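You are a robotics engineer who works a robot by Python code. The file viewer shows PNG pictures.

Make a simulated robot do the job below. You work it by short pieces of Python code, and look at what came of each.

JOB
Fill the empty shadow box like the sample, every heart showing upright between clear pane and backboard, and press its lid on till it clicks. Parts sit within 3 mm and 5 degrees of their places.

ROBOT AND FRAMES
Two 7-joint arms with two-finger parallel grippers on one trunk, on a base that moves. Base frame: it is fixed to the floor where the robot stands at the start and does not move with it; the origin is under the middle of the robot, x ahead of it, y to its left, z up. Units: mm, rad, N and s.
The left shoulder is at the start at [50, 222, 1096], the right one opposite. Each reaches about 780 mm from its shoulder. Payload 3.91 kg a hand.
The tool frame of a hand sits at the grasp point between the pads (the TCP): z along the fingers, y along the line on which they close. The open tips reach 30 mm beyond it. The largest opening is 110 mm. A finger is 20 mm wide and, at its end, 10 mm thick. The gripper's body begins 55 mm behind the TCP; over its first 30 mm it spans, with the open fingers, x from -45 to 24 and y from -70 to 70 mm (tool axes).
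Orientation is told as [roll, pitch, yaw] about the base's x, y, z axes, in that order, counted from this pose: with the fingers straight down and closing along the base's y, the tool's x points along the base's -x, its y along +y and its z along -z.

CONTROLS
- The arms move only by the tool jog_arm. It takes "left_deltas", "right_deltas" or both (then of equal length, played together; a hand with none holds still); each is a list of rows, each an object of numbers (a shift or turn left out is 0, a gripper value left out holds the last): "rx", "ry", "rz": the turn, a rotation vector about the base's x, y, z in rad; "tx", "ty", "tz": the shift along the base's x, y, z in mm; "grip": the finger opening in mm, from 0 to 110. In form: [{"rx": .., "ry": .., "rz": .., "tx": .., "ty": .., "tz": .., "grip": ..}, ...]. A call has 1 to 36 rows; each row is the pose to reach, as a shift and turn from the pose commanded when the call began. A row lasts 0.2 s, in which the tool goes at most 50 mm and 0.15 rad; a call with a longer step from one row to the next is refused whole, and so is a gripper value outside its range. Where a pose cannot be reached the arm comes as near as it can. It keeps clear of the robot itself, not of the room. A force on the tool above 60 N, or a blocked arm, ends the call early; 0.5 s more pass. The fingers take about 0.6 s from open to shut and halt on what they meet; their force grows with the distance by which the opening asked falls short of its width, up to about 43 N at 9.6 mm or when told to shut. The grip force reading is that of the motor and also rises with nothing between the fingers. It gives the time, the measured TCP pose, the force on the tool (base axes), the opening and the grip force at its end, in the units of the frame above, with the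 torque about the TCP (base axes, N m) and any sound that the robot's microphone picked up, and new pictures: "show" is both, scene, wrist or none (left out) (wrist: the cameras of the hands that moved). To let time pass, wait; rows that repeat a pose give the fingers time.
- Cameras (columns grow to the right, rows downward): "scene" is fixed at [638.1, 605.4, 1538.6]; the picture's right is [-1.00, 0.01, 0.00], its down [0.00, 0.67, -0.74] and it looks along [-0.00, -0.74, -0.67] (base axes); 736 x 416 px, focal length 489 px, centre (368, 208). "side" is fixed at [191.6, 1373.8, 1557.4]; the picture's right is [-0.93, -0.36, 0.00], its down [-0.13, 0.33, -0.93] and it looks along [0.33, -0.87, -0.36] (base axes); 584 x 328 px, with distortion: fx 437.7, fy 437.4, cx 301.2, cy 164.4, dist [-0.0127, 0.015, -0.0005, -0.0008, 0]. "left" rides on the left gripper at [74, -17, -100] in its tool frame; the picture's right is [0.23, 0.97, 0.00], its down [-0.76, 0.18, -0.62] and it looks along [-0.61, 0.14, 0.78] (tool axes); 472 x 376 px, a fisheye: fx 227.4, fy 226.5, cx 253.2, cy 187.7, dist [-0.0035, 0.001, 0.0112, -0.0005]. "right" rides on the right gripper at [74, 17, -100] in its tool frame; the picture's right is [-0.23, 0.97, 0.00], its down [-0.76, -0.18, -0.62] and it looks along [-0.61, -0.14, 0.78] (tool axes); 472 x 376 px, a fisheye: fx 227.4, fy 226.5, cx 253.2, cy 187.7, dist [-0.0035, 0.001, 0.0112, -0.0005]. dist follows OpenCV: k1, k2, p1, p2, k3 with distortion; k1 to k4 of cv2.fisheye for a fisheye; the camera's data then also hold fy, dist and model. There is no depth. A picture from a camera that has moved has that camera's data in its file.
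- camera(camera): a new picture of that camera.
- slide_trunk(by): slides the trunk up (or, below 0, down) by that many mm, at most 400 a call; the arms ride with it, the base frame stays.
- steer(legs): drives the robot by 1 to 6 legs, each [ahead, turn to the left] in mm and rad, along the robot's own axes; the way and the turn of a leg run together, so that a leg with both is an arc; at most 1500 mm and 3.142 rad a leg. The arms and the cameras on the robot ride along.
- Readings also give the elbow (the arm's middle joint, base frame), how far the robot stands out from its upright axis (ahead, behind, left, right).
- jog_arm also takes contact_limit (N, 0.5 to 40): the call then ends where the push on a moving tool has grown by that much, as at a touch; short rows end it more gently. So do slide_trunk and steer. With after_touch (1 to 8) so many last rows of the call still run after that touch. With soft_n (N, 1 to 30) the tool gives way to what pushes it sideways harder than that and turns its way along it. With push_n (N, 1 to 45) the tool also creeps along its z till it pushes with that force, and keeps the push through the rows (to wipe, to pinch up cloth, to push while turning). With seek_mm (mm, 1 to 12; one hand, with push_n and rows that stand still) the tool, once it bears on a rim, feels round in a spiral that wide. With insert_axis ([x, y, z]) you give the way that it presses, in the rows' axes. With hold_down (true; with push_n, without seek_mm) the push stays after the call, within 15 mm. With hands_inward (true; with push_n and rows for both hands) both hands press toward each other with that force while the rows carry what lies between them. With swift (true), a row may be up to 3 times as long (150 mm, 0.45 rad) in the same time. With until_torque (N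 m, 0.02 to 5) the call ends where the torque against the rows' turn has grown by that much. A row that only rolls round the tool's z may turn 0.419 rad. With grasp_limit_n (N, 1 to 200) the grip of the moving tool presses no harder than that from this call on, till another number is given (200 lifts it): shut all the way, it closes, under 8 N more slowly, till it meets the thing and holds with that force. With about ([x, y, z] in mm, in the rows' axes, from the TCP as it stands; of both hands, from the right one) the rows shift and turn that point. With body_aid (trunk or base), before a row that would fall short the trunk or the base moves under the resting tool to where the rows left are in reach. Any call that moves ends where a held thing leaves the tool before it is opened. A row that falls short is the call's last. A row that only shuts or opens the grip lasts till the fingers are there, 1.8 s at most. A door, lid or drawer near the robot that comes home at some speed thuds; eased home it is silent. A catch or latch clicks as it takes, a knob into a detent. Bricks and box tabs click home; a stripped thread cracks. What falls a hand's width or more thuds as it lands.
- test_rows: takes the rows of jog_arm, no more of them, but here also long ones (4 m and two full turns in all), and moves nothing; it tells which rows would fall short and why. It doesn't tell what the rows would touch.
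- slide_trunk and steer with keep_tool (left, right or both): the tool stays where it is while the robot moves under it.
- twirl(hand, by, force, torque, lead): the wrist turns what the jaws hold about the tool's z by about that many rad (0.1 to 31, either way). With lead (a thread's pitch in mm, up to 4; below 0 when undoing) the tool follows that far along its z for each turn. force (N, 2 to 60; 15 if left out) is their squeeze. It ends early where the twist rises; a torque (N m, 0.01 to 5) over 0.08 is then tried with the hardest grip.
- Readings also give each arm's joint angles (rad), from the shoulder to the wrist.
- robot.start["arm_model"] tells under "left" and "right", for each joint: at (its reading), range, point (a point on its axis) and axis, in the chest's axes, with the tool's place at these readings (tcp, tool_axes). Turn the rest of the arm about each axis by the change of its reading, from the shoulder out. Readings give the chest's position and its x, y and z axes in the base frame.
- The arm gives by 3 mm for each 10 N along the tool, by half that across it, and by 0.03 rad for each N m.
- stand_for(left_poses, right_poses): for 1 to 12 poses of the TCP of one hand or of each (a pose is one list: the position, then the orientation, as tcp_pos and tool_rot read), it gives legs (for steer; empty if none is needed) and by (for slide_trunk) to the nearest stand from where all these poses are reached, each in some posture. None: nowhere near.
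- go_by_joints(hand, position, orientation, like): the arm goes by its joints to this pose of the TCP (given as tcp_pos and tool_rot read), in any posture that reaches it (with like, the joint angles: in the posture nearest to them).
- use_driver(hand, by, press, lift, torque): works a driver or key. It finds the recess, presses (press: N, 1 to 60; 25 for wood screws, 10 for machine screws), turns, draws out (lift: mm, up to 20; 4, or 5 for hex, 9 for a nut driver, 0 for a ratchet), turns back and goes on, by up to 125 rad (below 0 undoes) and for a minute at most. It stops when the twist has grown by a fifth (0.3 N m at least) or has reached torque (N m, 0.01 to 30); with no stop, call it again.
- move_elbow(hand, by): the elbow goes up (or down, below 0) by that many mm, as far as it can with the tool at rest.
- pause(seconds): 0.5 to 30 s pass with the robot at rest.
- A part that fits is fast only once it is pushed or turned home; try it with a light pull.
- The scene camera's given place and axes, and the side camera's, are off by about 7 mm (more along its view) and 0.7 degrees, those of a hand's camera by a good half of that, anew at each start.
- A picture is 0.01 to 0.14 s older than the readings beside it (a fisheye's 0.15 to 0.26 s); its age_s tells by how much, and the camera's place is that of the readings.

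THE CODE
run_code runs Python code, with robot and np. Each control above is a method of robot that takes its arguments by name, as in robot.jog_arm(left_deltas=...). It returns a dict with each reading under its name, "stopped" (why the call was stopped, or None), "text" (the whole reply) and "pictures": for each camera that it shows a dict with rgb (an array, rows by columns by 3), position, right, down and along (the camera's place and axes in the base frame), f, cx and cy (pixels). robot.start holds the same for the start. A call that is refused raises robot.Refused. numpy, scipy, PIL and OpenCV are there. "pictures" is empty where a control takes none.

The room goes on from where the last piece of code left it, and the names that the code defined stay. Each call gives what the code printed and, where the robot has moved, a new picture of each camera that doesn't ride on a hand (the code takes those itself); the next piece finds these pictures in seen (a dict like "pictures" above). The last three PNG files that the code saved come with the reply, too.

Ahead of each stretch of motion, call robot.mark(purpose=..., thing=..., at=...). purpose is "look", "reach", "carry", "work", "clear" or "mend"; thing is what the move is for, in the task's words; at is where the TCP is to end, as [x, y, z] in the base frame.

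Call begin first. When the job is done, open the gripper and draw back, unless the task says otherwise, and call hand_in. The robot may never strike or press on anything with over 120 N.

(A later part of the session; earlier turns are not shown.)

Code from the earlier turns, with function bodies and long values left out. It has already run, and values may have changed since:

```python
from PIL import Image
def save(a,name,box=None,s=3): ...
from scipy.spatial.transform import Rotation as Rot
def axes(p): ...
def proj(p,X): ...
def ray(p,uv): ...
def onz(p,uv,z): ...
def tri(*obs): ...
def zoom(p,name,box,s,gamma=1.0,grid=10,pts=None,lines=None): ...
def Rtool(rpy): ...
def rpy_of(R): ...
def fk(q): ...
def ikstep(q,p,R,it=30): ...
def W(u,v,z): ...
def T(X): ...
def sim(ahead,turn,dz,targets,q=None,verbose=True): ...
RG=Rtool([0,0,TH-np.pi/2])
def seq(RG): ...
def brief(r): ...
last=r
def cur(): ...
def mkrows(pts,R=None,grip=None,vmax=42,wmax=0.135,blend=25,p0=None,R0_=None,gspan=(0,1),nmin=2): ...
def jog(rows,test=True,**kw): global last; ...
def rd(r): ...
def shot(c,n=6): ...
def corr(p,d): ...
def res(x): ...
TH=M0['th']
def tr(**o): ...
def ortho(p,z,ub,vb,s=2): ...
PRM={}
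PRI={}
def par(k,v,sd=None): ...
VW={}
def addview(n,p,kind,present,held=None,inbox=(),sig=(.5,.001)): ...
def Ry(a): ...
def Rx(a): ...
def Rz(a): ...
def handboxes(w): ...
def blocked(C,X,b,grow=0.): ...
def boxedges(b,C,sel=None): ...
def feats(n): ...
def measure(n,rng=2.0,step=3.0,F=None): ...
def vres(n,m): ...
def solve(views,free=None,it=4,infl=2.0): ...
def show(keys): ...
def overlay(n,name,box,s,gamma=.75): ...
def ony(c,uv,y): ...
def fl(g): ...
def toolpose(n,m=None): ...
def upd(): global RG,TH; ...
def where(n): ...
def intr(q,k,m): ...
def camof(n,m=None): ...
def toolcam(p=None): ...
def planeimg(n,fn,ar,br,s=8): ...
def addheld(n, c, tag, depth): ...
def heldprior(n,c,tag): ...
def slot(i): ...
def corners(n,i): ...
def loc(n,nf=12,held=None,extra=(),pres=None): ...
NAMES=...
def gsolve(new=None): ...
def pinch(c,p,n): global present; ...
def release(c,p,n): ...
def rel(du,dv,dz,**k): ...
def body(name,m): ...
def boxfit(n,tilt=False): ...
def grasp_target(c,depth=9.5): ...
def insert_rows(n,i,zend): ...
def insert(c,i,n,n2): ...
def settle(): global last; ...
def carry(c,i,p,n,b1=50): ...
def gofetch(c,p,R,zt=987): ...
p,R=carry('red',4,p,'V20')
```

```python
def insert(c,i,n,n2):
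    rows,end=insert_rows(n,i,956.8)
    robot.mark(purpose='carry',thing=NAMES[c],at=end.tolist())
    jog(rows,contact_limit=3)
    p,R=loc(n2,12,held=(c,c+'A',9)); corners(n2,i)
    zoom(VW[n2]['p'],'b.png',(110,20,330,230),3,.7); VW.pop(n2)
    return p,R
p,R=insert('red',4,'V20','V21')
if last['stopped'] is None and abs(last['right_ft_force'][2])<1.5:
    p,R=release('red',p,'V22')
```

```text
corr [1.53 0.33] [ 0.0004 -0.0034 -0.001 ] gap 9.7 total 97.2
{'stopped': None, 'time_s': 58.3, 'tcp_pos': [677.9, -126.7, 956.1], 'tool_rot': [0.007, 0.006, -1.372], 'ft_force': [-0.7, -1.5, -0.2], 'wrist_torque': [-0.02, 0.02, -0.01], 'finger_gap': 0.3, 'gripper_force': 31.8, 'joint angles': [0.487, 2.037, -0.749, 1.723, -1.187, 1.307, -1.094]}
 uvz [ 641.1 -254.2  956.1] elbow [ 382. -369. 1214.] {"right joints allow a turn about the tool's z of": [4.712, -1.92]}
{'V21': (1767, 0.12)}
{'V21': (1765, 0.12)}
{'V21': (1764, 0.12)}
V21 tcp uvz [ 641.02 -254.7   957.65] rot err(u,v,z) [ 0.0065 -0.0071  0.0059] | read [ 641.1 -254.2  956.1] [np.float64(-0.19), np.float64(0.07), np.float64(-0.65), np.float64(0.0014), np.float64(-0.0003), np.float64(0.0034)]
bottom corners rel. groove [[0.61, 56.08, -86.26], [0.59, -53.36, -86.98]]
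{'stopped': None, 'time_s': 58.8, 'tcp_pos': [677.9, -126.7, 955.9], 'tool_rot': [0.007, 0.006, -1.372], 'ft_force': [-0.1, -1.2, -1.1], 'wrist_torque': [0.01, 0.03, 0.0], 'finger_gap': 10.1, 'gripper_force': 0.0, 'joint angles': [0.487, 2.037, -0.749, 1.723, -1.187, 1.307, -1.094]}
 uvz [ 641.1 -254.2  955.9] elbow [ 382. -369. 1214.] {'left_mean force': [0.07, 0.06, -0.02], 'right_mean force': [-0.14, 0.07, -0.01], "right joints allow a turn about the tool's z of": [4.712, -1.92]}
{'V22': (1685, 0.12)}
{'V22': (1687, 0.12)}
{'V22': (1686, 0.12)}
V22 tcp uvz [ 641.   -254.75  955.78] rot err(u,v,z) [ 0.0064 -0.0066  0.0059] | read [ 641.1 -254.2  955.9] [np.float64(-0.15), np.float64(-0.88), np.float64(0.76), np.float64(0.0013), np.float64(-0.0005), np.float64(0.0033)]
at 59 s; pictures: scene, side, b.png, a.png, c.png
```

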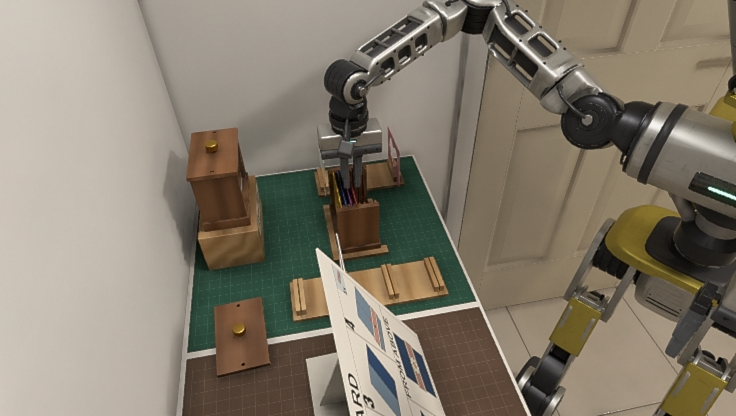

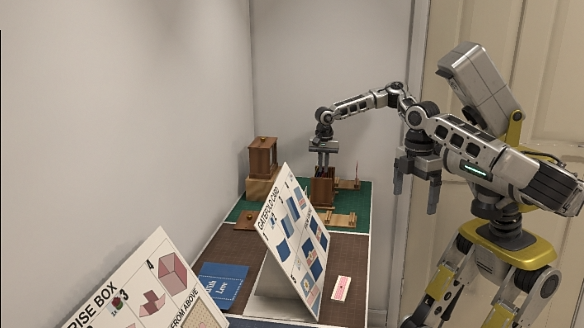

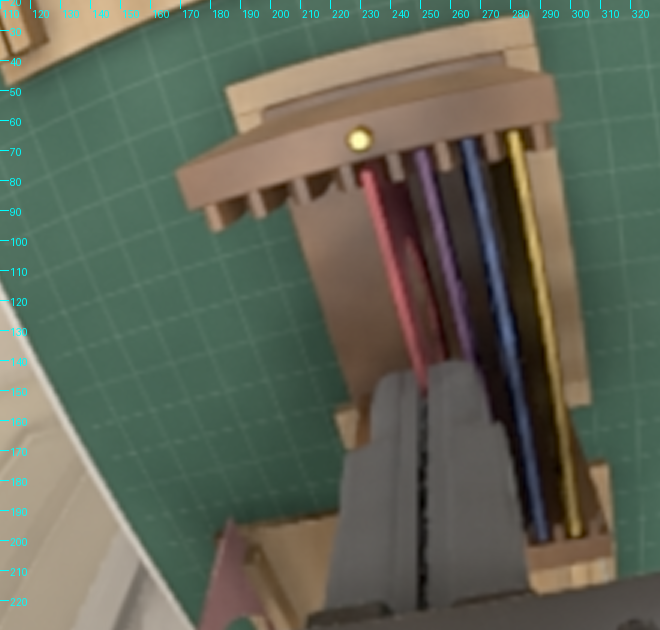

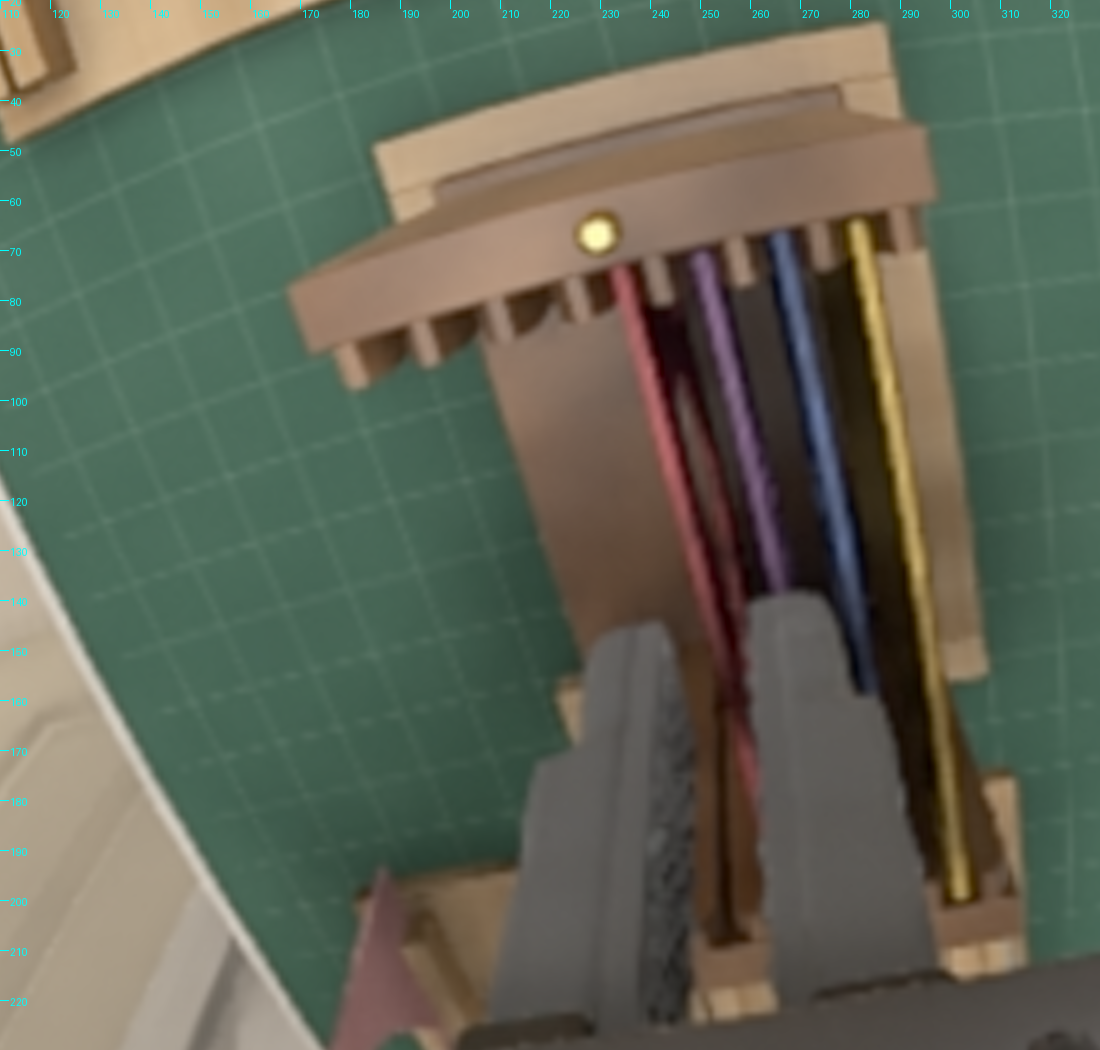

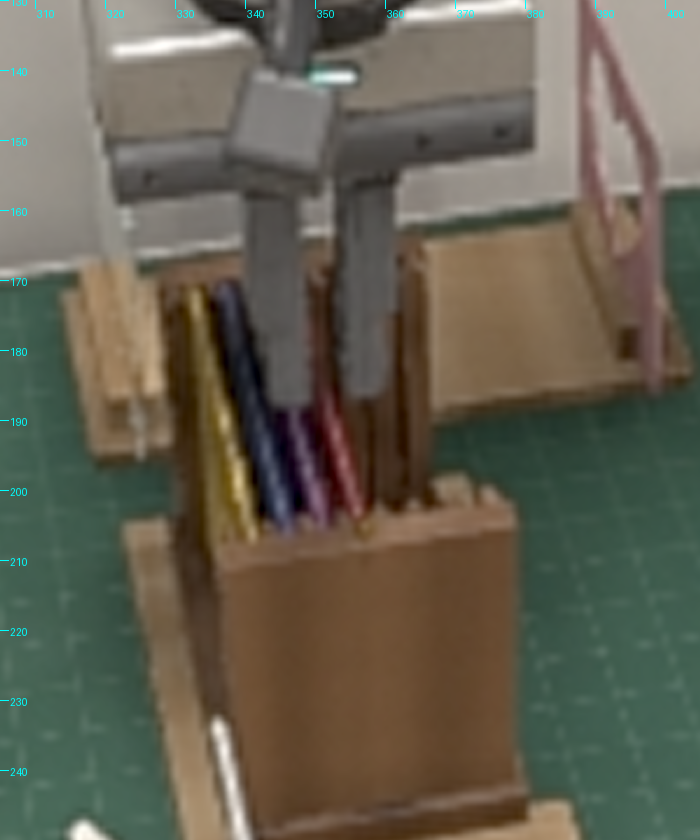

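```python
gofetch('pink',p,R)
p,R=loc('V23'); gsolve('V23'); p,R=where('V23'); show(['u_pink','v_pink','l_pink','y_pink'])
assert np.linalg.norm(W(*grasp_target('pink'))-p)<5
p,R=pinch('pink',p,'V24')
assert last['stopped'] is None
p,R=carry('pink',3,p,'V25')
```

```text
{'stopped': None, 'time_s': 61.4, 'tcp_pos': [586.7, -311.5, 930.4], 'tool_rot': [0.005, -0.003, -1.381], 'ft_force': [0.2, 0.1, 0.4], 'wrist_torque': [-0.02, -0.01, -0.02], 'finger_gap': 22.2, 'gripper_force': 0.1, 'joint angles': [0.909, 2.423, -1.443, 1.812, -1.148, 1.154, -1.581]}
 uvz [ 516.1 -418.1  930.4] elbow [ 250. -394. 1229.] {"right joints allow a turn about the tool's z of": [6.109, -1.396]}
mean force [0.19, -0.28, -0.04] {}
{'V23': (691, 0.15)}
{'V23': (727, 0.13)}
{'V23': (722, 0.13)}
V23 tcp uvz [ 516.07 -416.64  930.39] rot err(u,v,z) [ 0.0002 -0.0038 -0.0032] | read [ 516.2 -418.   930.8] [np.float64(-0.46), np.float64(-1.96), np.float64(-0.13), np.float64(0.0015), np.float64(0.0008), np.float64(-0.0003)]
{'sc': (995, 0.14), 'R0': (519, 0.18), 'L0': (516, 0.17), 'V1': (1240, 0.16), 'V2': (1085, 0.12), 'V4': (833, 0.1), 'V5': (1657, 0.12), 'V6': (1764, 0.13), 'V7': (1003, 0.1), 'V8': (1064, 0.11), 'V9': (1642, 0.12), 'V12': (1760, 0.13), 'V13': (1179, 0.11), 'V14': (1127, 0.11), 'V15': (1664, 0.12), 'V17': (1742, 0.13), 'V18': (820, 0.1), 'V18b': (804, 0.1), 'V19': (795, 0.09), 'V20': (1668, 0.12), 'V22': (1686, 0.12), 'V23': (722, 0.13)}
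{'sc': (995, 0.14), 'R0': (508, 0.17), 'L0': (515, 0.17), 'V1': (1247, 0.17), 'V2': (1062, 0.12), 'V4': (834, 0.1), 'V5': (1601, 0.12), 'V6': (1670, 0.13), 'V7': (1018, 0.1), 'V8': (1060, 0.11), 'V9': (1598, 0.12), 'V12': (1672, 0.12), 'V13': (1182, 0.11), 'V14': (1128, 0.11), 'V15': (1609, 0.12), 'V17': (1655, 0.12), 'V18': (792, 0.1), 'V18b': (779, 0.1), 'V19': (749, 0.09), 'V20': (1644, 0.12), 'V22': (1661, 0.12), 'V23': (723, 0.13)}
V23 tcp uvz [ 516.1  -416.81  930.53] rot err(u,v,z) [ 0.0001 -0.0038 -0.0029] | read [ 516.2 -418.   930.8] [np.float64(-0.43), np.float64(-1.72), np.float64(-0.1), np.float64(0.0014), np.float64(0.001), np.float64(-0.0004)]
u_pink=516.16(0.18)  v_pink=-417.29(0.60)  l_pink=0.0303(0.0018)  y_pink=0.0004(0.0014)
trim [-0.2 -0.5 -0.3]
{'stopped': None, 'time_s': 63.1, 'tcp_pos': [586.7, -311.4, 930.8], 'tool_rot': [0.005, -0.003, -1.381], 'ft_force': [0.2, -0.7, 0.3], 'wrist_torque': [0.0, 0.02, 0.01], 'finger_gap': 0.5, 'gripper_force': 32.1, 'joint angles': [0.909, 2.424, -1.442, 1.812, -1.148, 1.154, -1.58]}
 uvz [ 516.2 -418.   930.8] elbow [ 250. -394. 1229.] {'left_mean force': [-0.24, -0.11, 0.01], 'right_mean force': [-0.07, 0.04, -0.15], "right joints allow a turn about the tool's z of": [6.109, -1.396]}
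{'V24': (637, 0.13)}
{'V24': (663, 0.12)}
{'V24': (659, 0.12)}
V24 tcp uvz [ 516.11 -416.91  930.75] rot err(u,v,z) [-0.     -0.0034 -0.003 ] | read [ 516.2 -418.   930.8] [np.float64(-0.36), np.float64(-1.61), np.float64(-0.27), np.float64(0.0014), np.float64(0.0008), np.float64(-0.0006)]
held prior [-0.37 -0.07 21.03] 0.0
{'stopped': None, 'time_s': 66.2, 'tcp_pos': [668.4, -130.4, 1054.9], 'tool_rot': [0.005, -0.003, -1.381], 'ft_force': [0.2, 0.2, 0.6], 'wrist_torque': [0.0, 0.02, -0.01], 'finger_gap': 0.5, 'gripper_force': 32.9, 'joint angles': [0.496, 2.133, -0.529, 1.653, -1.087, 1.566, -1.112]}
 uvz [ 631.1 -256.  1054.9] elbow [ 366. -364. 1234.] {"right joints allow a turn about the tool's z of": [4.363, -1.92]}
mean force [0.08, -0.07, 0.02] {}
{'V25': (1665, 0.12)}
{'V25': (1659, 0.12)}
{'V25': (1653, 0.12)}
V25 tcp uvz [ 631.28 -255.34 1054.52] rot err(u,v,z) [-0.0018 -0.0033 -0.0035] | read [ 631.2 -256.1 1054.7] [np.float64(-0.99), np.float64(0.13), np.float64(-0.35), np.float64(-0.0002), np.float64(0.0007), np.float64(-0.0)]
hx_pinkA=-0.56(0.22)  hz_pinkA=21.09(0.30)  hp_pinkA=-0.0002(0.0019)  hy_pinkA=0.49(0.11)  hr_pinkA=0.0024(0.0014)  hw_pinkA=0.0083(0.0026)
bottom corners rel. groove [[1.23, 53.67, 9.44], [-0.07, -55.77, 9.66]]
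at 67 s; pictures: scene, side, a.png, b.png, c.png
```

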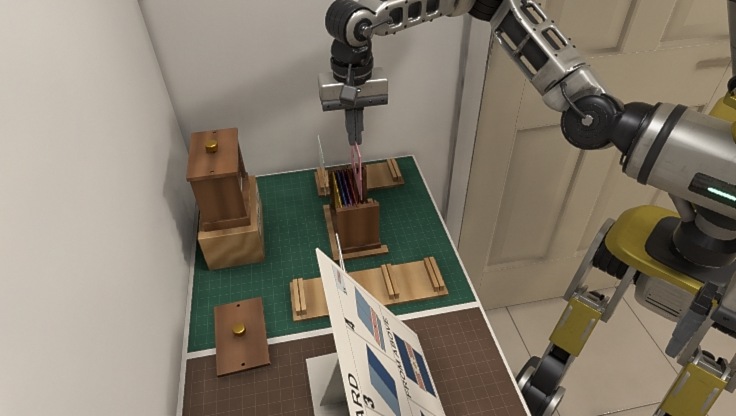

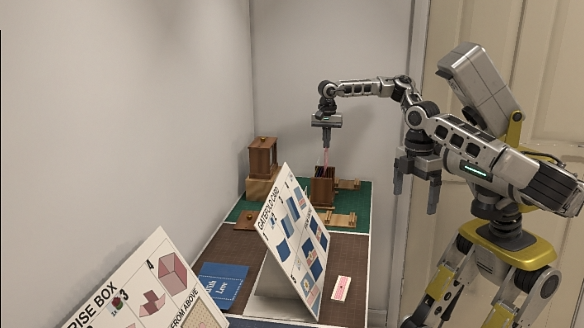

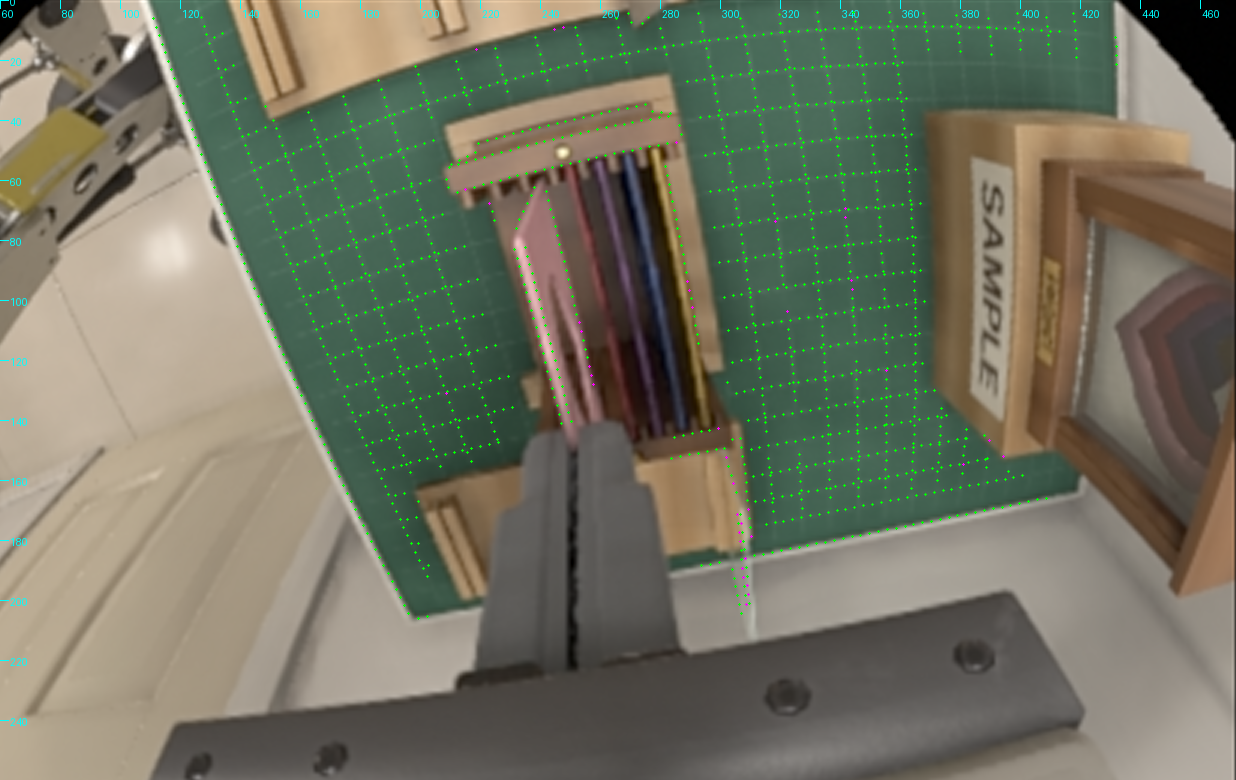

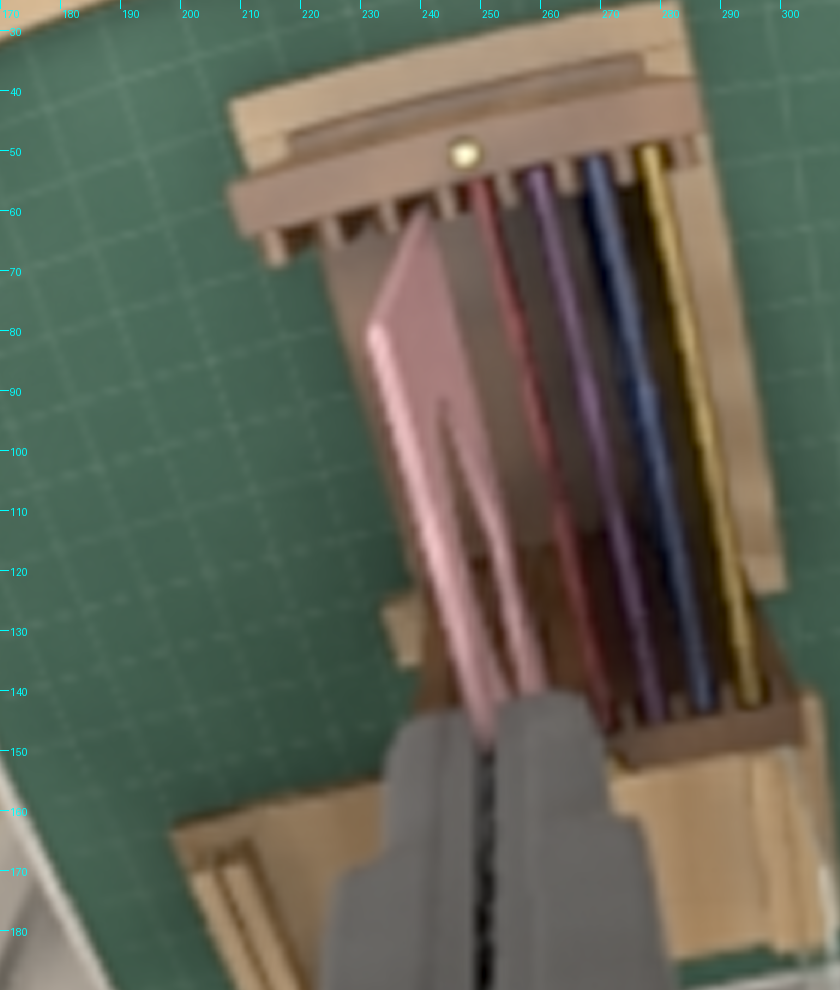

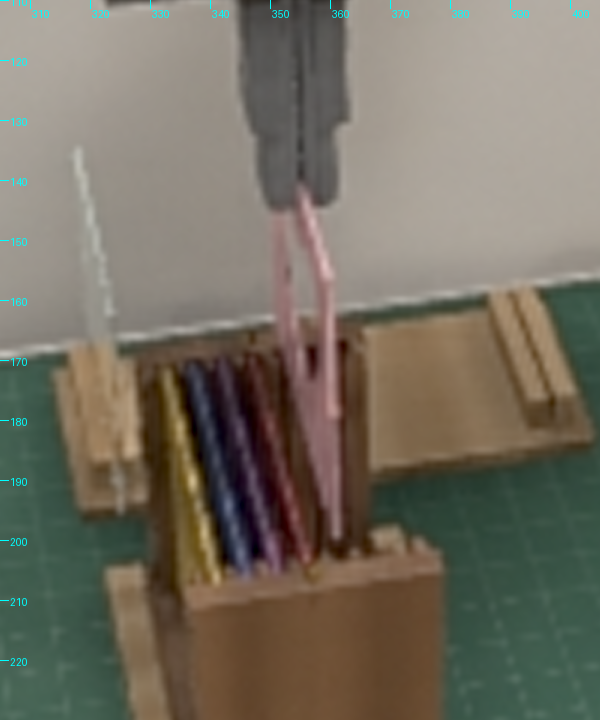

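```python
_ir=insert_rows
def insert_rows(n,i,zend):
    rows,end=_ir(n,i,zend); b=W(0,-.3,0)
    for r_ in rows: r_['tx']+=float(b[0]); r_['ty']+=float(b[1])
    return rows,end
p,R=insert('pink',3,'V25','V26')
if last['stopped'] is None and abs(last['right_ft_force'][2])<1.5:
    p,R=release('pink',p,'V27')
```

```text
corr [-0.51  0.88] [0.0014 0.0006 0.0078] gap 9.6 total 97.7
{'stopped': "stopped in row 5 (right hand): the force on the tool changed by as much as was asked; the commanded pose now lies on the row's line, as far along as the tool got", 'time_s': 68.1, 'tcp_pos': [668.0, -130.6, 1046.2], 'tool_rot': [0.006, -0.004, -1.373], 'ft_force': [-1.0, -1.2, 0.1], 'wrist_torque': [-0.06, 0.0, -0.03], 'finger_gap': 0.5, 'gripper_force': 33.0, 'joint angles': [0.508, 2.128, -0.557, 1.672, -1.098, 1.545, -1.114]}
 uvz [ 630.6 -256.1 1046.2] elbow [ 365. -369. 1232.] {"right joints allow a turn about the tool's z of": [4.363, -1.92], 'stopped in row 5 (right hand)': "the force on the tool changed by as much as was asked; the commanded pose now lies on the row's line, as far along as the tool got"}
{'V26': (1693, 0.13)}
{'V26': (1685, 0.13)}
{'V26': (1682, 0.13)}
V26 tcp uvz [ 630.42 -255.29 1045.8 ] rot err(u,v,z) [-0.0058 -0.0034  0.0055] | read [ 630.6 -256.1 1046.2] [np.float64(0.83), np.float64(-0.76), np.float64(-0.5), np.float64(-0.0026), np.float64(0.0021), np.float64(0.002)]
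bottom corners rel. groove [[-0.26, 53.2, 0.5], [-0.61, -56.25, 1.17]]
at 68 s; pictures: scene, side, b.png
```

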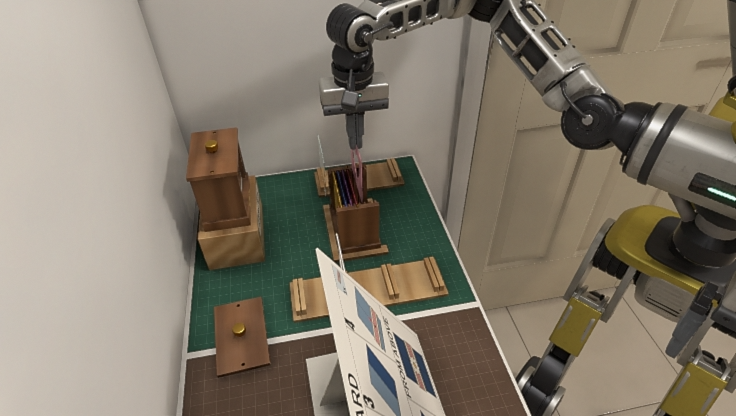

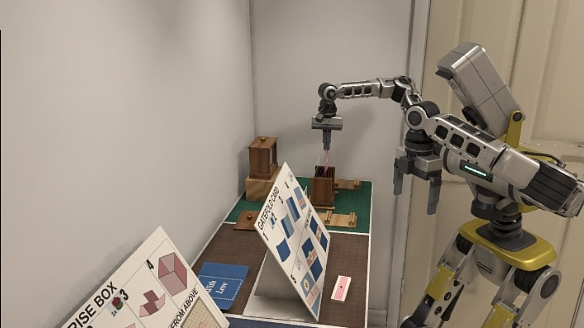

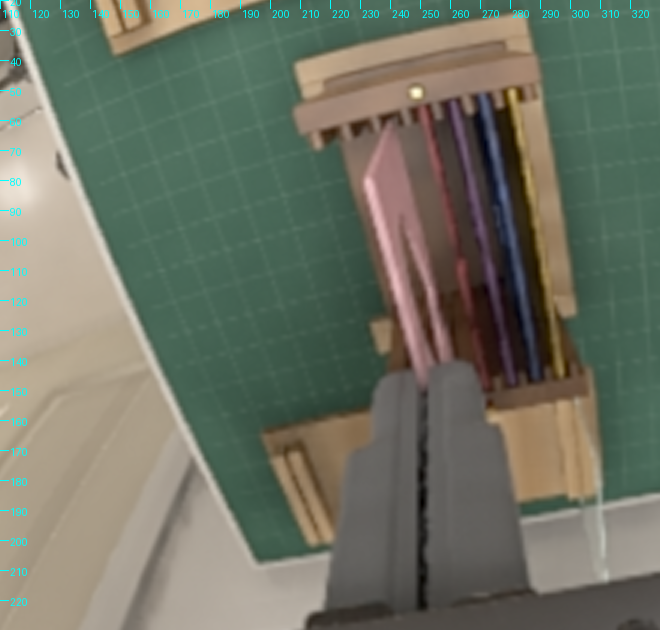

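```python
for k in('hx_','hy_','hz_','hp_','hr_','hw_'): par(k+'pinkB',PRM[k+'pinkA'],dict(hx_=1,hy_=.3,hz_=.5,hp_=.03,hr_=.005,hw_=.005)[k])
p,R=loc('V26',20,held=('pink','pinkB',9)); show([k for k in PRM if k.endswith('pinkB')]); corners('V26',3)
for n,f in(('V25','a.png'),('V26','b.png')):
    c,Rc,h=body('held'+n,PRM); cam=camof(n)
    pts=[c+Rc@(h*[a,1,b]) for a in(1,-1) for b in(1,-1)]
    zoom(cam,f,(215,40,270,95),14,.7,pts=pts)
ia,ib=Image.open('a.png'),Image.open('b.png'); im=Image.new('RGB',(ia.width*2,ia.height)); im.paste(ia,(0,0)); im.paste(ib,(ia.width,0)); im.save('a.png')
SC=shot('scene',2); zoom(SC,'b.png',(320,130,390,220),9,.7)
```

```text
{'V26': (1694, 0.13)}
{'V26': (1685, 0.13)}
{'V26': (1682, 0.13)}
V26 tcp uvz [ 630.42 -255.28 1045.8 ] rot err(u,v,z) [-0.0058 -0.0034  0.0056] | read [ 630.6 -256.1 1046.2] [np.float64(0.84), np.float64(-0.77), np.float64(-0.51), np.float64(-0.0026), np.float64(0.0021), np.float64(0.002)]
hx_pinkB=-0.83(0.39)  hy_pinkB=0.46(0.12)  hz_pinkB=21.14(0.49)  hp_pinkB=0.0008(0.0099)  hr_pinkB=0.0045(0.0014)  hw_pinkB=0.0096(0.0031)
bottom corners rel. groove [[-0.27, 53.09, 0.51], [-0.72, -56.36, 1.06]]
at 68 s; pictures: a.png, b.png
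```

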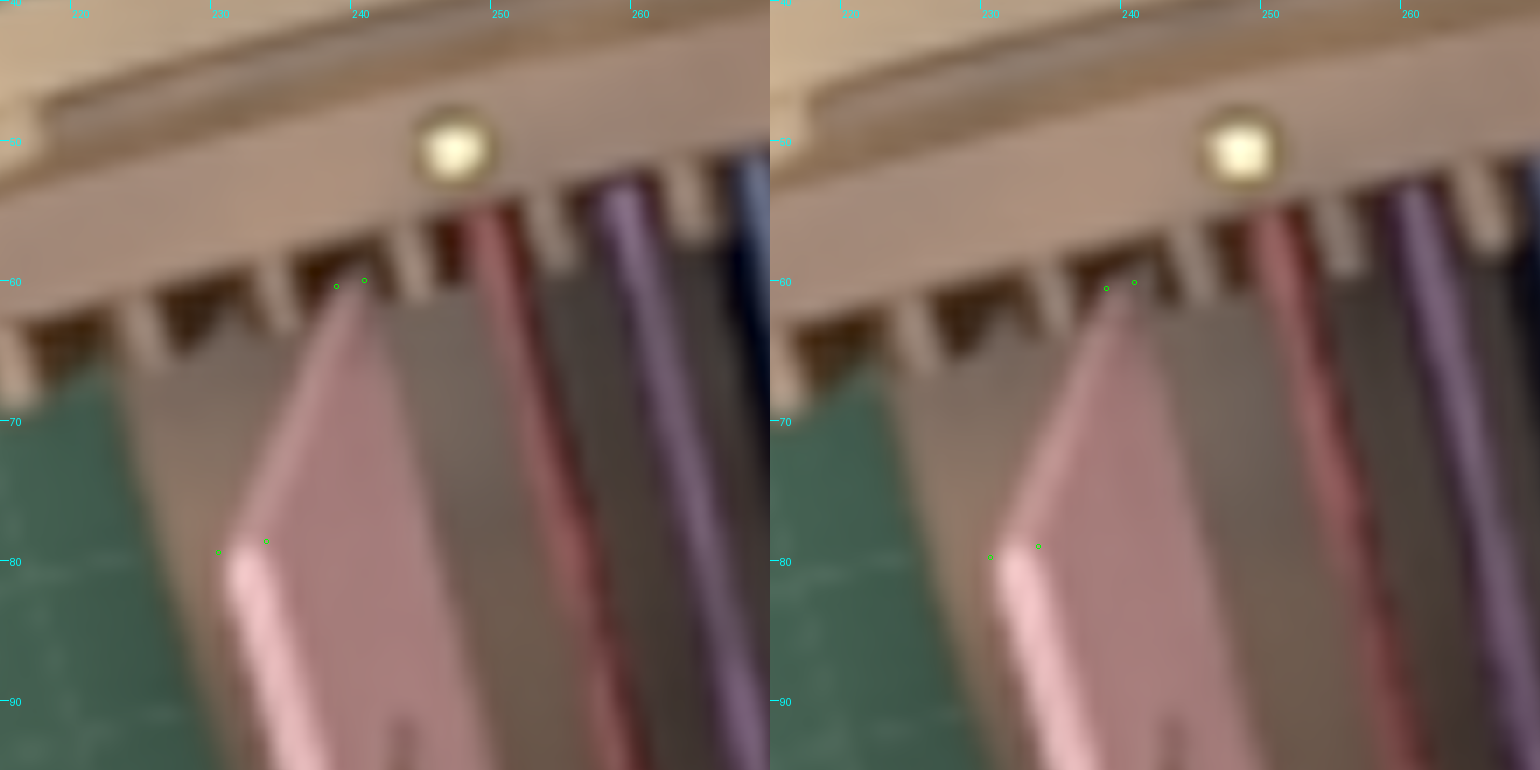

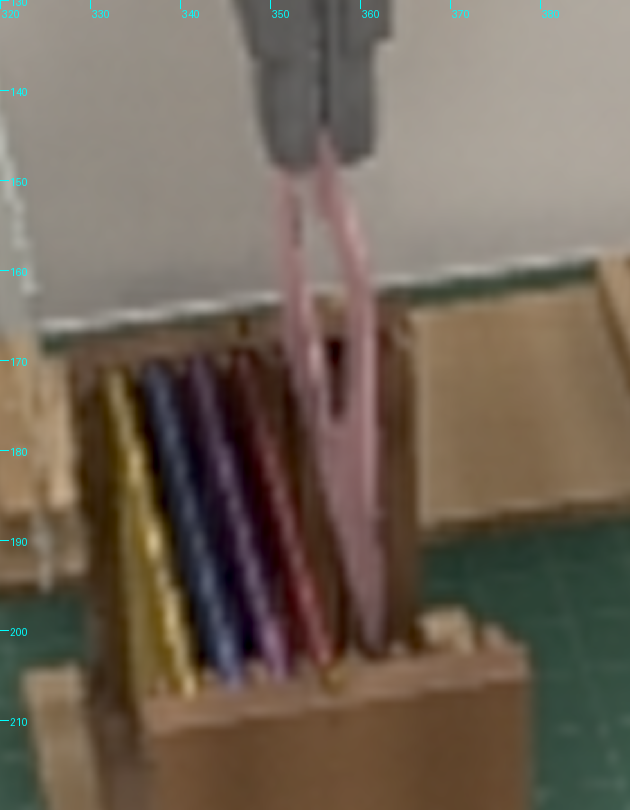

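```python
insert_rows=_ir
robot.mark(purpose='mend',thing=NAMES['pink'],at=(p+W(.4,1.6,2)).tolist())
jog([rel(.4,1.6,2)]); settle()
p,R=loc('V26b',16,held=('pink','pinkB',9)); cc=corners('V26b',3)
zoom(camof('V26b'),'a.png',(215,40,270,95),12,.7)
```

```text
{'stopped': None, 'time_s': 68.6, 'tcp_pos': [667.6, -127.0, 1045.8], 'tool_rot': [0.005, -0.003, -1.371], 'ft_force': [0.0, 0.3, -0.3], 'wrist_torque': [0.0, -0.01, 0.0], 'finger_gap': 0.5, 'gripper_force': 32.1, 'joint angles': [0.499, 2.122, -0.543, 1.665, -1.096, 1.548, -1.112]}
 uvz [ 630.9 -252.5 1045.8] elbow [ 366. -368. 1232.] {"right joints allow a turn about the tool's z of": [4.363, -1.92]}
mean force [-0.16, 0.09, -0.02] {}
{'V26b': (1703, 0.13)}
{'V26b': (1674, 0.12)}
{'V26b': (1673, 0.12)}
V26b tcp uvz [ 631.61 -253.51 1046.84] rot err(u,v,z) [-0.0016 -0.0033  0.0055] | read [ 630.9 -252.7 1045.8] [np.float64(-0.01), np.float64(0.33), np.float64(-1.24), np.float64(0.0003), np.float64(0.0006), np.float64(0.0021)]
bottom corners rel. groove [[1.05, 55.5, 1.86], [0.62, -53.95, 1.8]]
at 69 s; pictures: scene, side, a.png
```

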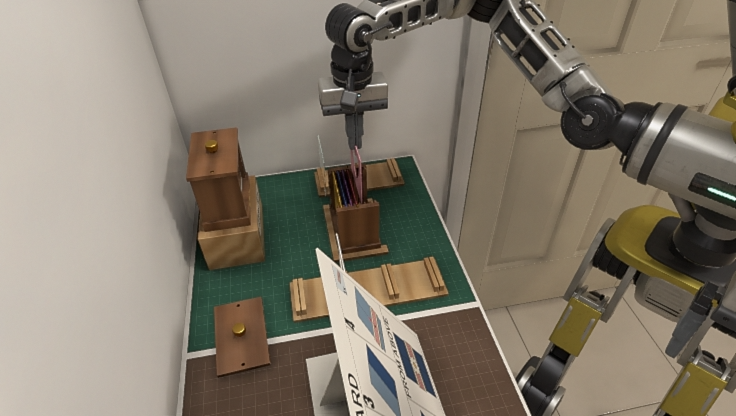

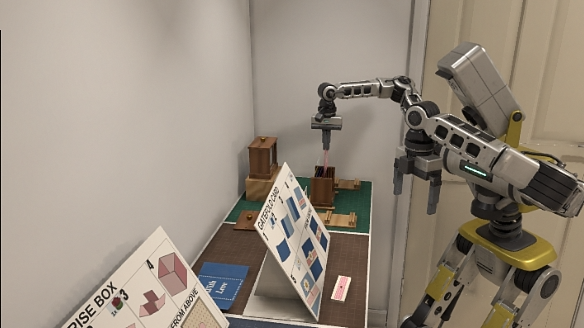

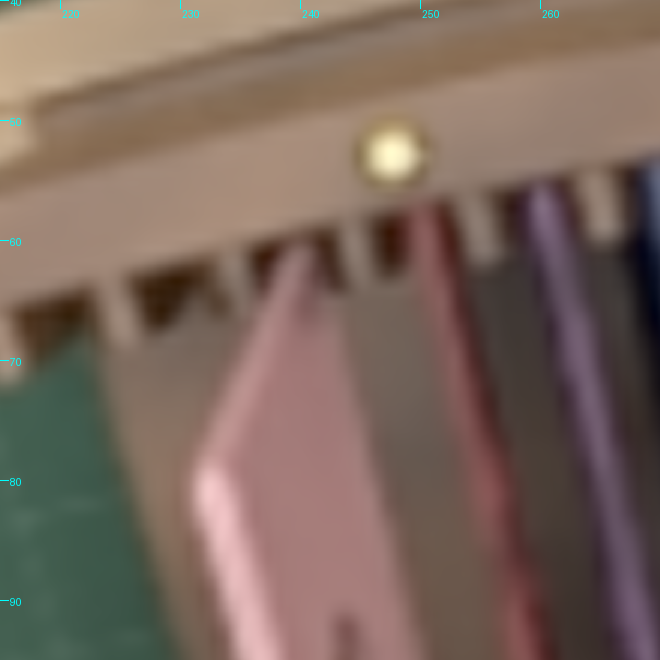

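```python
tot=p[2]-956.8
rows=[rel(-.4,-.3,-1.5),rel(-.4,-.3,-3.5),rel(-.5,-.4,-6.5),rel(-.7,-.6,-12)]+[rel(-.7,-.9,-z) for z in list(np.linspace(12,tot-3,5)[1:])+[tot]]
robot.mark(purpose='carry',thing=NAMES['pink'],at=(p+W(-.7,-.9,-tot)).tolist())
jog(rows,contact_limit=3)
p,R=loc('V26c',12,held=('pink','pinkB',9)); corners('V26c',3); VW.pop('V26c')
if last['stopped'] is None and abs(last['right_ft_force'][2])<1.5:
    p,R=release('pink',p,'V27')
```

```text
{'stopped': None, 'time_s': 73.5, 'tcp_pos': [666.1, -130.6, 956.8], 'tool_rot': [-0.001, -0.002, -1.371], 'ft_force': [1.0, 0.9, -0.5], 'wrist_torque': [-0.02, -0.02, 0.01], 'finger_gap': 0.5, 'gripper_force': 32.4, 'joint angles': [0.529, 2.056, -0.778, 1.765, -1.187, 1.321, -1.079]}
 uvz [ 628.8 -255.7  956.8] elbow [ 376. -373. 1210.] {"right joints allow a turn about the tool's z of": [4.538, -1.92]}
{'V26c': (1788, 0.14)}
{'V26c': (1796, 0.13)}
{'V26c': (1768, 0.13)}
V26c tcp uvz [ 630.04 -254.72  960.97] rot err(u,v,z) [0.0006 0.0035 0.0055] | read [ 628.8 -255.7  956.8] [np.float64(-0.19), np.float64(2.26), np.float64(-2.88), np.float64(0.0006), np.float64(-0.0017), np.float64(0.0006)]
bottom corners rel. groove [[-1.25, 53.86, -84.34], [-1.61, -55.59, -83.76]]
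{'stopped': None, 'time_s': 74.0, 'tcp_pos': [665.6, -130.2, 958.0], 'tool_rot': [-0.001, -0.002, -1.371], 'ft_force': [0.4, -0.3, 0.0], 'wrist_torque': [-0.01, -0.02, 0.01], 'finger_gap': 10.4, 'gripper_force': 0.1, 'joint angles': [0.531, 2.059, -0.778, 1.766, -1.187, 1.321, -1.079]}
 uvz [ 628.3 -255.3  958. ] elbow [ 375. -373. 1209.] {'left_mean force': [-0.3, -0.01, 0.14], 'right_mean force': [0.27, 0.17, 0.02], "right joints allow a turn about the tool's z of": [4.538, -1.92]}
{'V27': (1701, 0.13)}
{'V27': (1681, 0.12)}
{'V27': (1676, 0.12)}
V27 tcp uvz [ 629.19 -254.54  957.24] rot err(u,v,z) [0.0004 0.0042 0.0058] | read [ 628.3 -255.3  958. ] [np.float64(0.07), np.float64(-1.06), np.float64(0.69), np.float64(0.0007), np.float64(0.0005), np.float64(-0.0)]
at 74 s; pictures: scene, side, a.png, c.png
```

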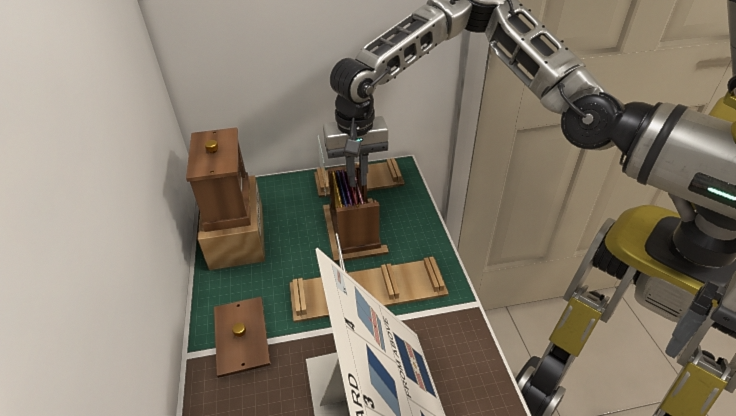

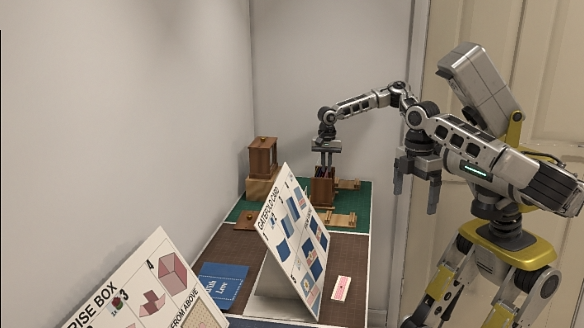

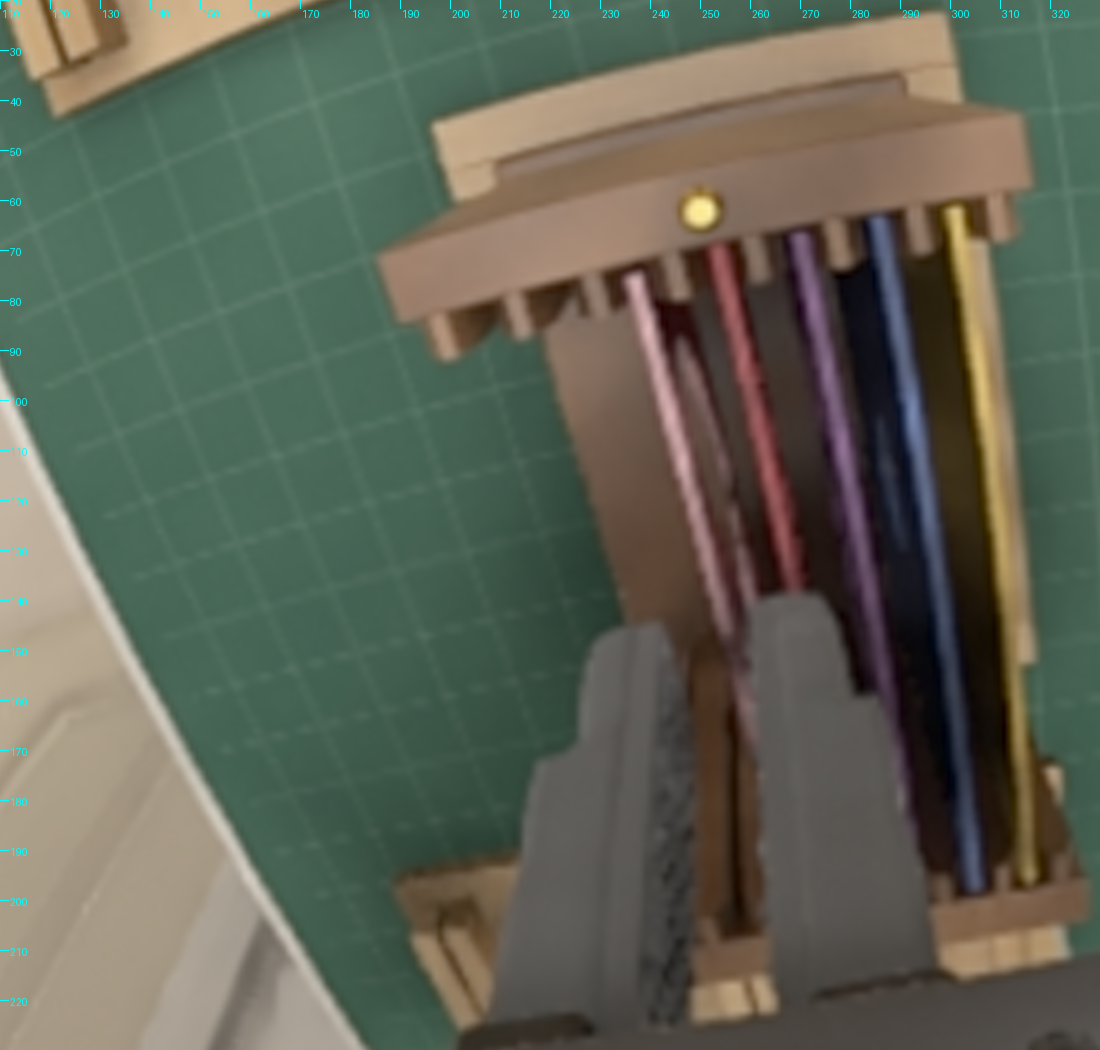

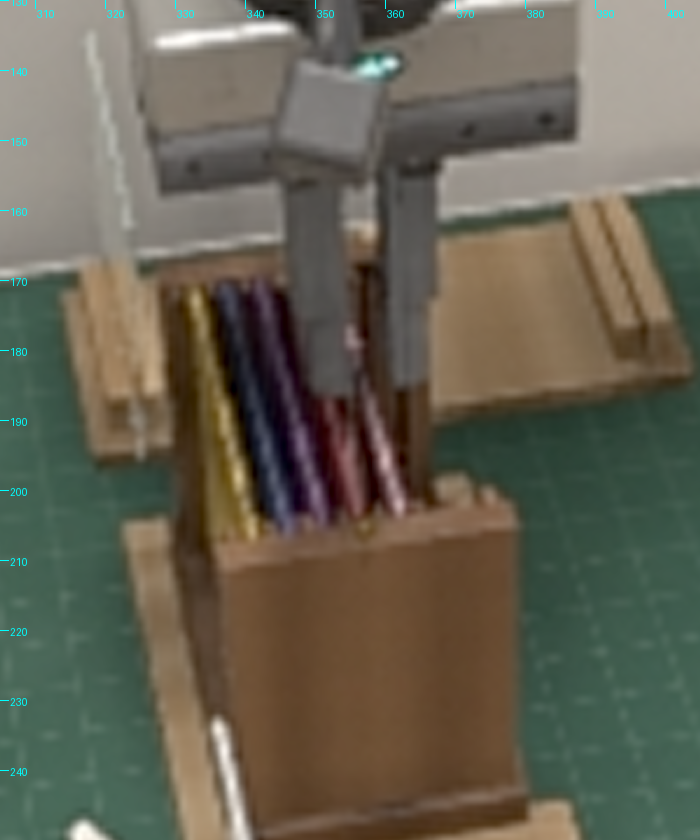

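```python
gofetch('white',p,R)
p,R=loc('V28'); gsolve('V28'); p,R=where('V28'); show(['u_white','v_white','l_white','y_white'])
assert np.linalg.norm(W(*grasp_target('white'))-p)<5
p,R=pinch('white',p,'V29')
assert last['stopped'] is None
p,R=carry('white',2,p,'V30')
```

```text
{'stopped': None, 'time_s': 76.4, 'tcp_pos': [691.3, 41.2, 931.3], 'tool_rot': [0.002, -0.003, -1.374], 'ft_force': [0.3, 0.1, -0.4], 'wrist_torque': [-0.03, 0.01, -0.02], 'finger_gap': 24.2, 'gripper_force': 0.1, 'joint angles': [-0.557, 2.049, 0.267, 1.602, -1.159, 1.243, -0.761]}
 uvz [686.4 -91.9 931.3] elbow [ 483. -280. 1202.] {"right joints allow a turn about the tool's z of": [4.189, -2.269]}
mean force [-0.25, -0.25, 0.41] {}
{'V28': (983, 0.1)}
{'V28': (979, 0.1)}
{'V28': (978, 0.1)}
V28 tcp uvz [686.33 -92.45 930.9 ] rot err(u,v,z) [-0.0002 -0.0023  0.0052] | read [686.6 -92.4 931.1] [np.float64(0.23), np.float64(0.56), np.float64(0.29), np.float64(-0.0004), np.float64(0.0015), np.float64(0.0016)]
{'sc': (995, 0.14), 'R0': (508, 0.17), 'L0': (515, 0.18), 'V1': (1247, 0.17), 'V2': (1062, 0.12), 'V4': (834, 0.1), 'V5': (1601, 0.12), 'V6': (1670, 0.13), 'V7': (1018, 0.1), 'V8': (1060, 0.11), 'V9': (1598, 0.12), 'V12': (1672, 0.12), 'V13': (1182, 0.12), 'V14': (1128, 0.11), 'V15': (1609, 0.12), 'V17': (1655, 0.13), 'V18': (792, 0.11), 'V18b': (779, 0.1), 'V19': (749, 0.09), 'V20': (1644, 0.12), 'V22': (1661, 0.12), 'V23': (723, 0.12), 'V24': (659, 0.12), 'V25': (1653, 0.12), 'V26': (1682, 0.12), 'V26b': (1673, 0.12), 'V27': (1676, 0.12), 'V28': (978, 0.1)}
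{'sc': (986, 0.14), 'R0': (519, 0.18), 'L0': (482, 0.16), 'V1': (1208, 0.18), 'V2': (1005, 0.14), 'V4': (695, 0.12), 'V5': (1667, 0.12), 'V6': (1780, 0.13), 'V7': (892, 0.11), 'V8': (952, 0.12), 'V9': (1654, 0.12), 'V12': (1771, 0.13), 'V13': (1174, 0.11), 'V14': (1119, 0.11), 'V15': (1670, 0.12), 'V17': (1753, 0.13), 'V18': (731, 0.12), 'V18b': (703, 0.12), 'V19': (690, 0.11), 'V20': (1699, 0.12), 'V22': (1767, 0.13), 'V23': (718, 0.12), 'V24': (657, 0.12), 'V25': (1664, 0.12), 'V26': (1695, 0.12), 'V26b': (1682, 0.12), 'V27': (1686, 0.12), 'V28': (967, 0.11)}
V28 tcp uvz [686.32 -92.71 930.88] rot err(u,v,z) [-0.0002 -0.0021  0.0049] | read [686.6 -92.6 931.1] [np.float64(0.29), np.float64(0.61), np.float64(0.36), np.float64(-0.0005), np.float64(0.0013), np.float64(0.0015)]
u_white=686.17(0.15)  v_white=-92.21(0.52)  l_white=0.0279(0.0014)  y_white=-0.0001(0.0009)
trim [-0.4  0.5 -0.7]
{'stopped': None, 'time_s': 78.2, 'tcp_pos': [691.5, 40.8, 931.2], 'tool_rot': [0.002, -0.003, -1.374], 'ft_force': [-0.2, 0.2, 0.0], 'wrist_torque': [-0.02, -0.01, -0.03], 'finger_gap': 0.5, 'gripper_force': 28.9, 'joint angles': [-0.555, 2.047, 0.267, 1.602, -1.159, 1.243, -0.761]}
 uvz [686.5 -92.5 931.2] elbow [ 482. -280. 1203.] {'left_mean force': [0.03, 0.06, 0.1], 'right_mean force': [-0.07, 0.14, 0.09], "right joints allow a turn about the tool's z of": [4.189, -2.269]}
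{'V29': (1121, 0.09)}
{'V29': (1118, 0.09)}
{'V29': (1117, 0.09)}
V29 tcp uvz [686.5  -92.8  931.03] rot err(u,v,z) [ 0.0005 -0.0015  0.0044] | read [686.5 -92.5 931.2] [np.float64(0.6), np.float64(0.74), np.float64(0.36), np.float64(-0.0001), np.float64(0.0005), np.float64(0.0014)]
held prior [ 0.58 -0.03 21.33] -0.0005
{'stopped': None, 'time_s': 81.1, 'tcp_pos': [656.8, -132.3, 1052.2], 'tool_rot': [0.002, -0.002, -1.374], 'ft_force': [1.2, -1.4, -0.6], 'wrist_torque': [0.01, 0.0, 0.01], 'finger_gap': 0.5, 'gripper_force': 28.5, 'joint angles': [0.682, 2.049, -0.574, 1.702, -1.187, 1.676, -1.054]}
 uvz [ 619.2 -255.8 1052.2] elbow [ 364. -383. 1205.] {"right joints allow a turn about the tool's z of": [4.363, -1.92]}
mean force [-0.14, 0.07, -0.21] {}
{'V30': (1612, 0.13)}
{'V30': (1620, 0.13)}
{'V30': (1615, 0.13)}
V30 tcp uvz [ 619.8  -255.38 1054.07] rot err(u,v,z) [ 0.0004 -0.001   0.0041] | read [ 619.4 -255.7 1052.4] [np.float64(0.89), np.float64(0.78), np.float64(0.36), np.float64(0.0001), np.float64(0.0002), np.float64(-0.0005)]
hx_whiteA=0.49(0.21)  hz_whiteA=21.41(0.30)  hp_whiteA=-0.0007(0.0019)  hy_whiteA=0.53(0.11)  hr_whiteA=0.0041(0.0014)  hw_whiteA=0.0068(0.0026)
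bottom corners rel. groove [[-1.03, 54.98, 8.53], [-1.33, -54.49, 8.57]]
at 82 s; pictures: scene, side, a.png, b.png, c.png
```

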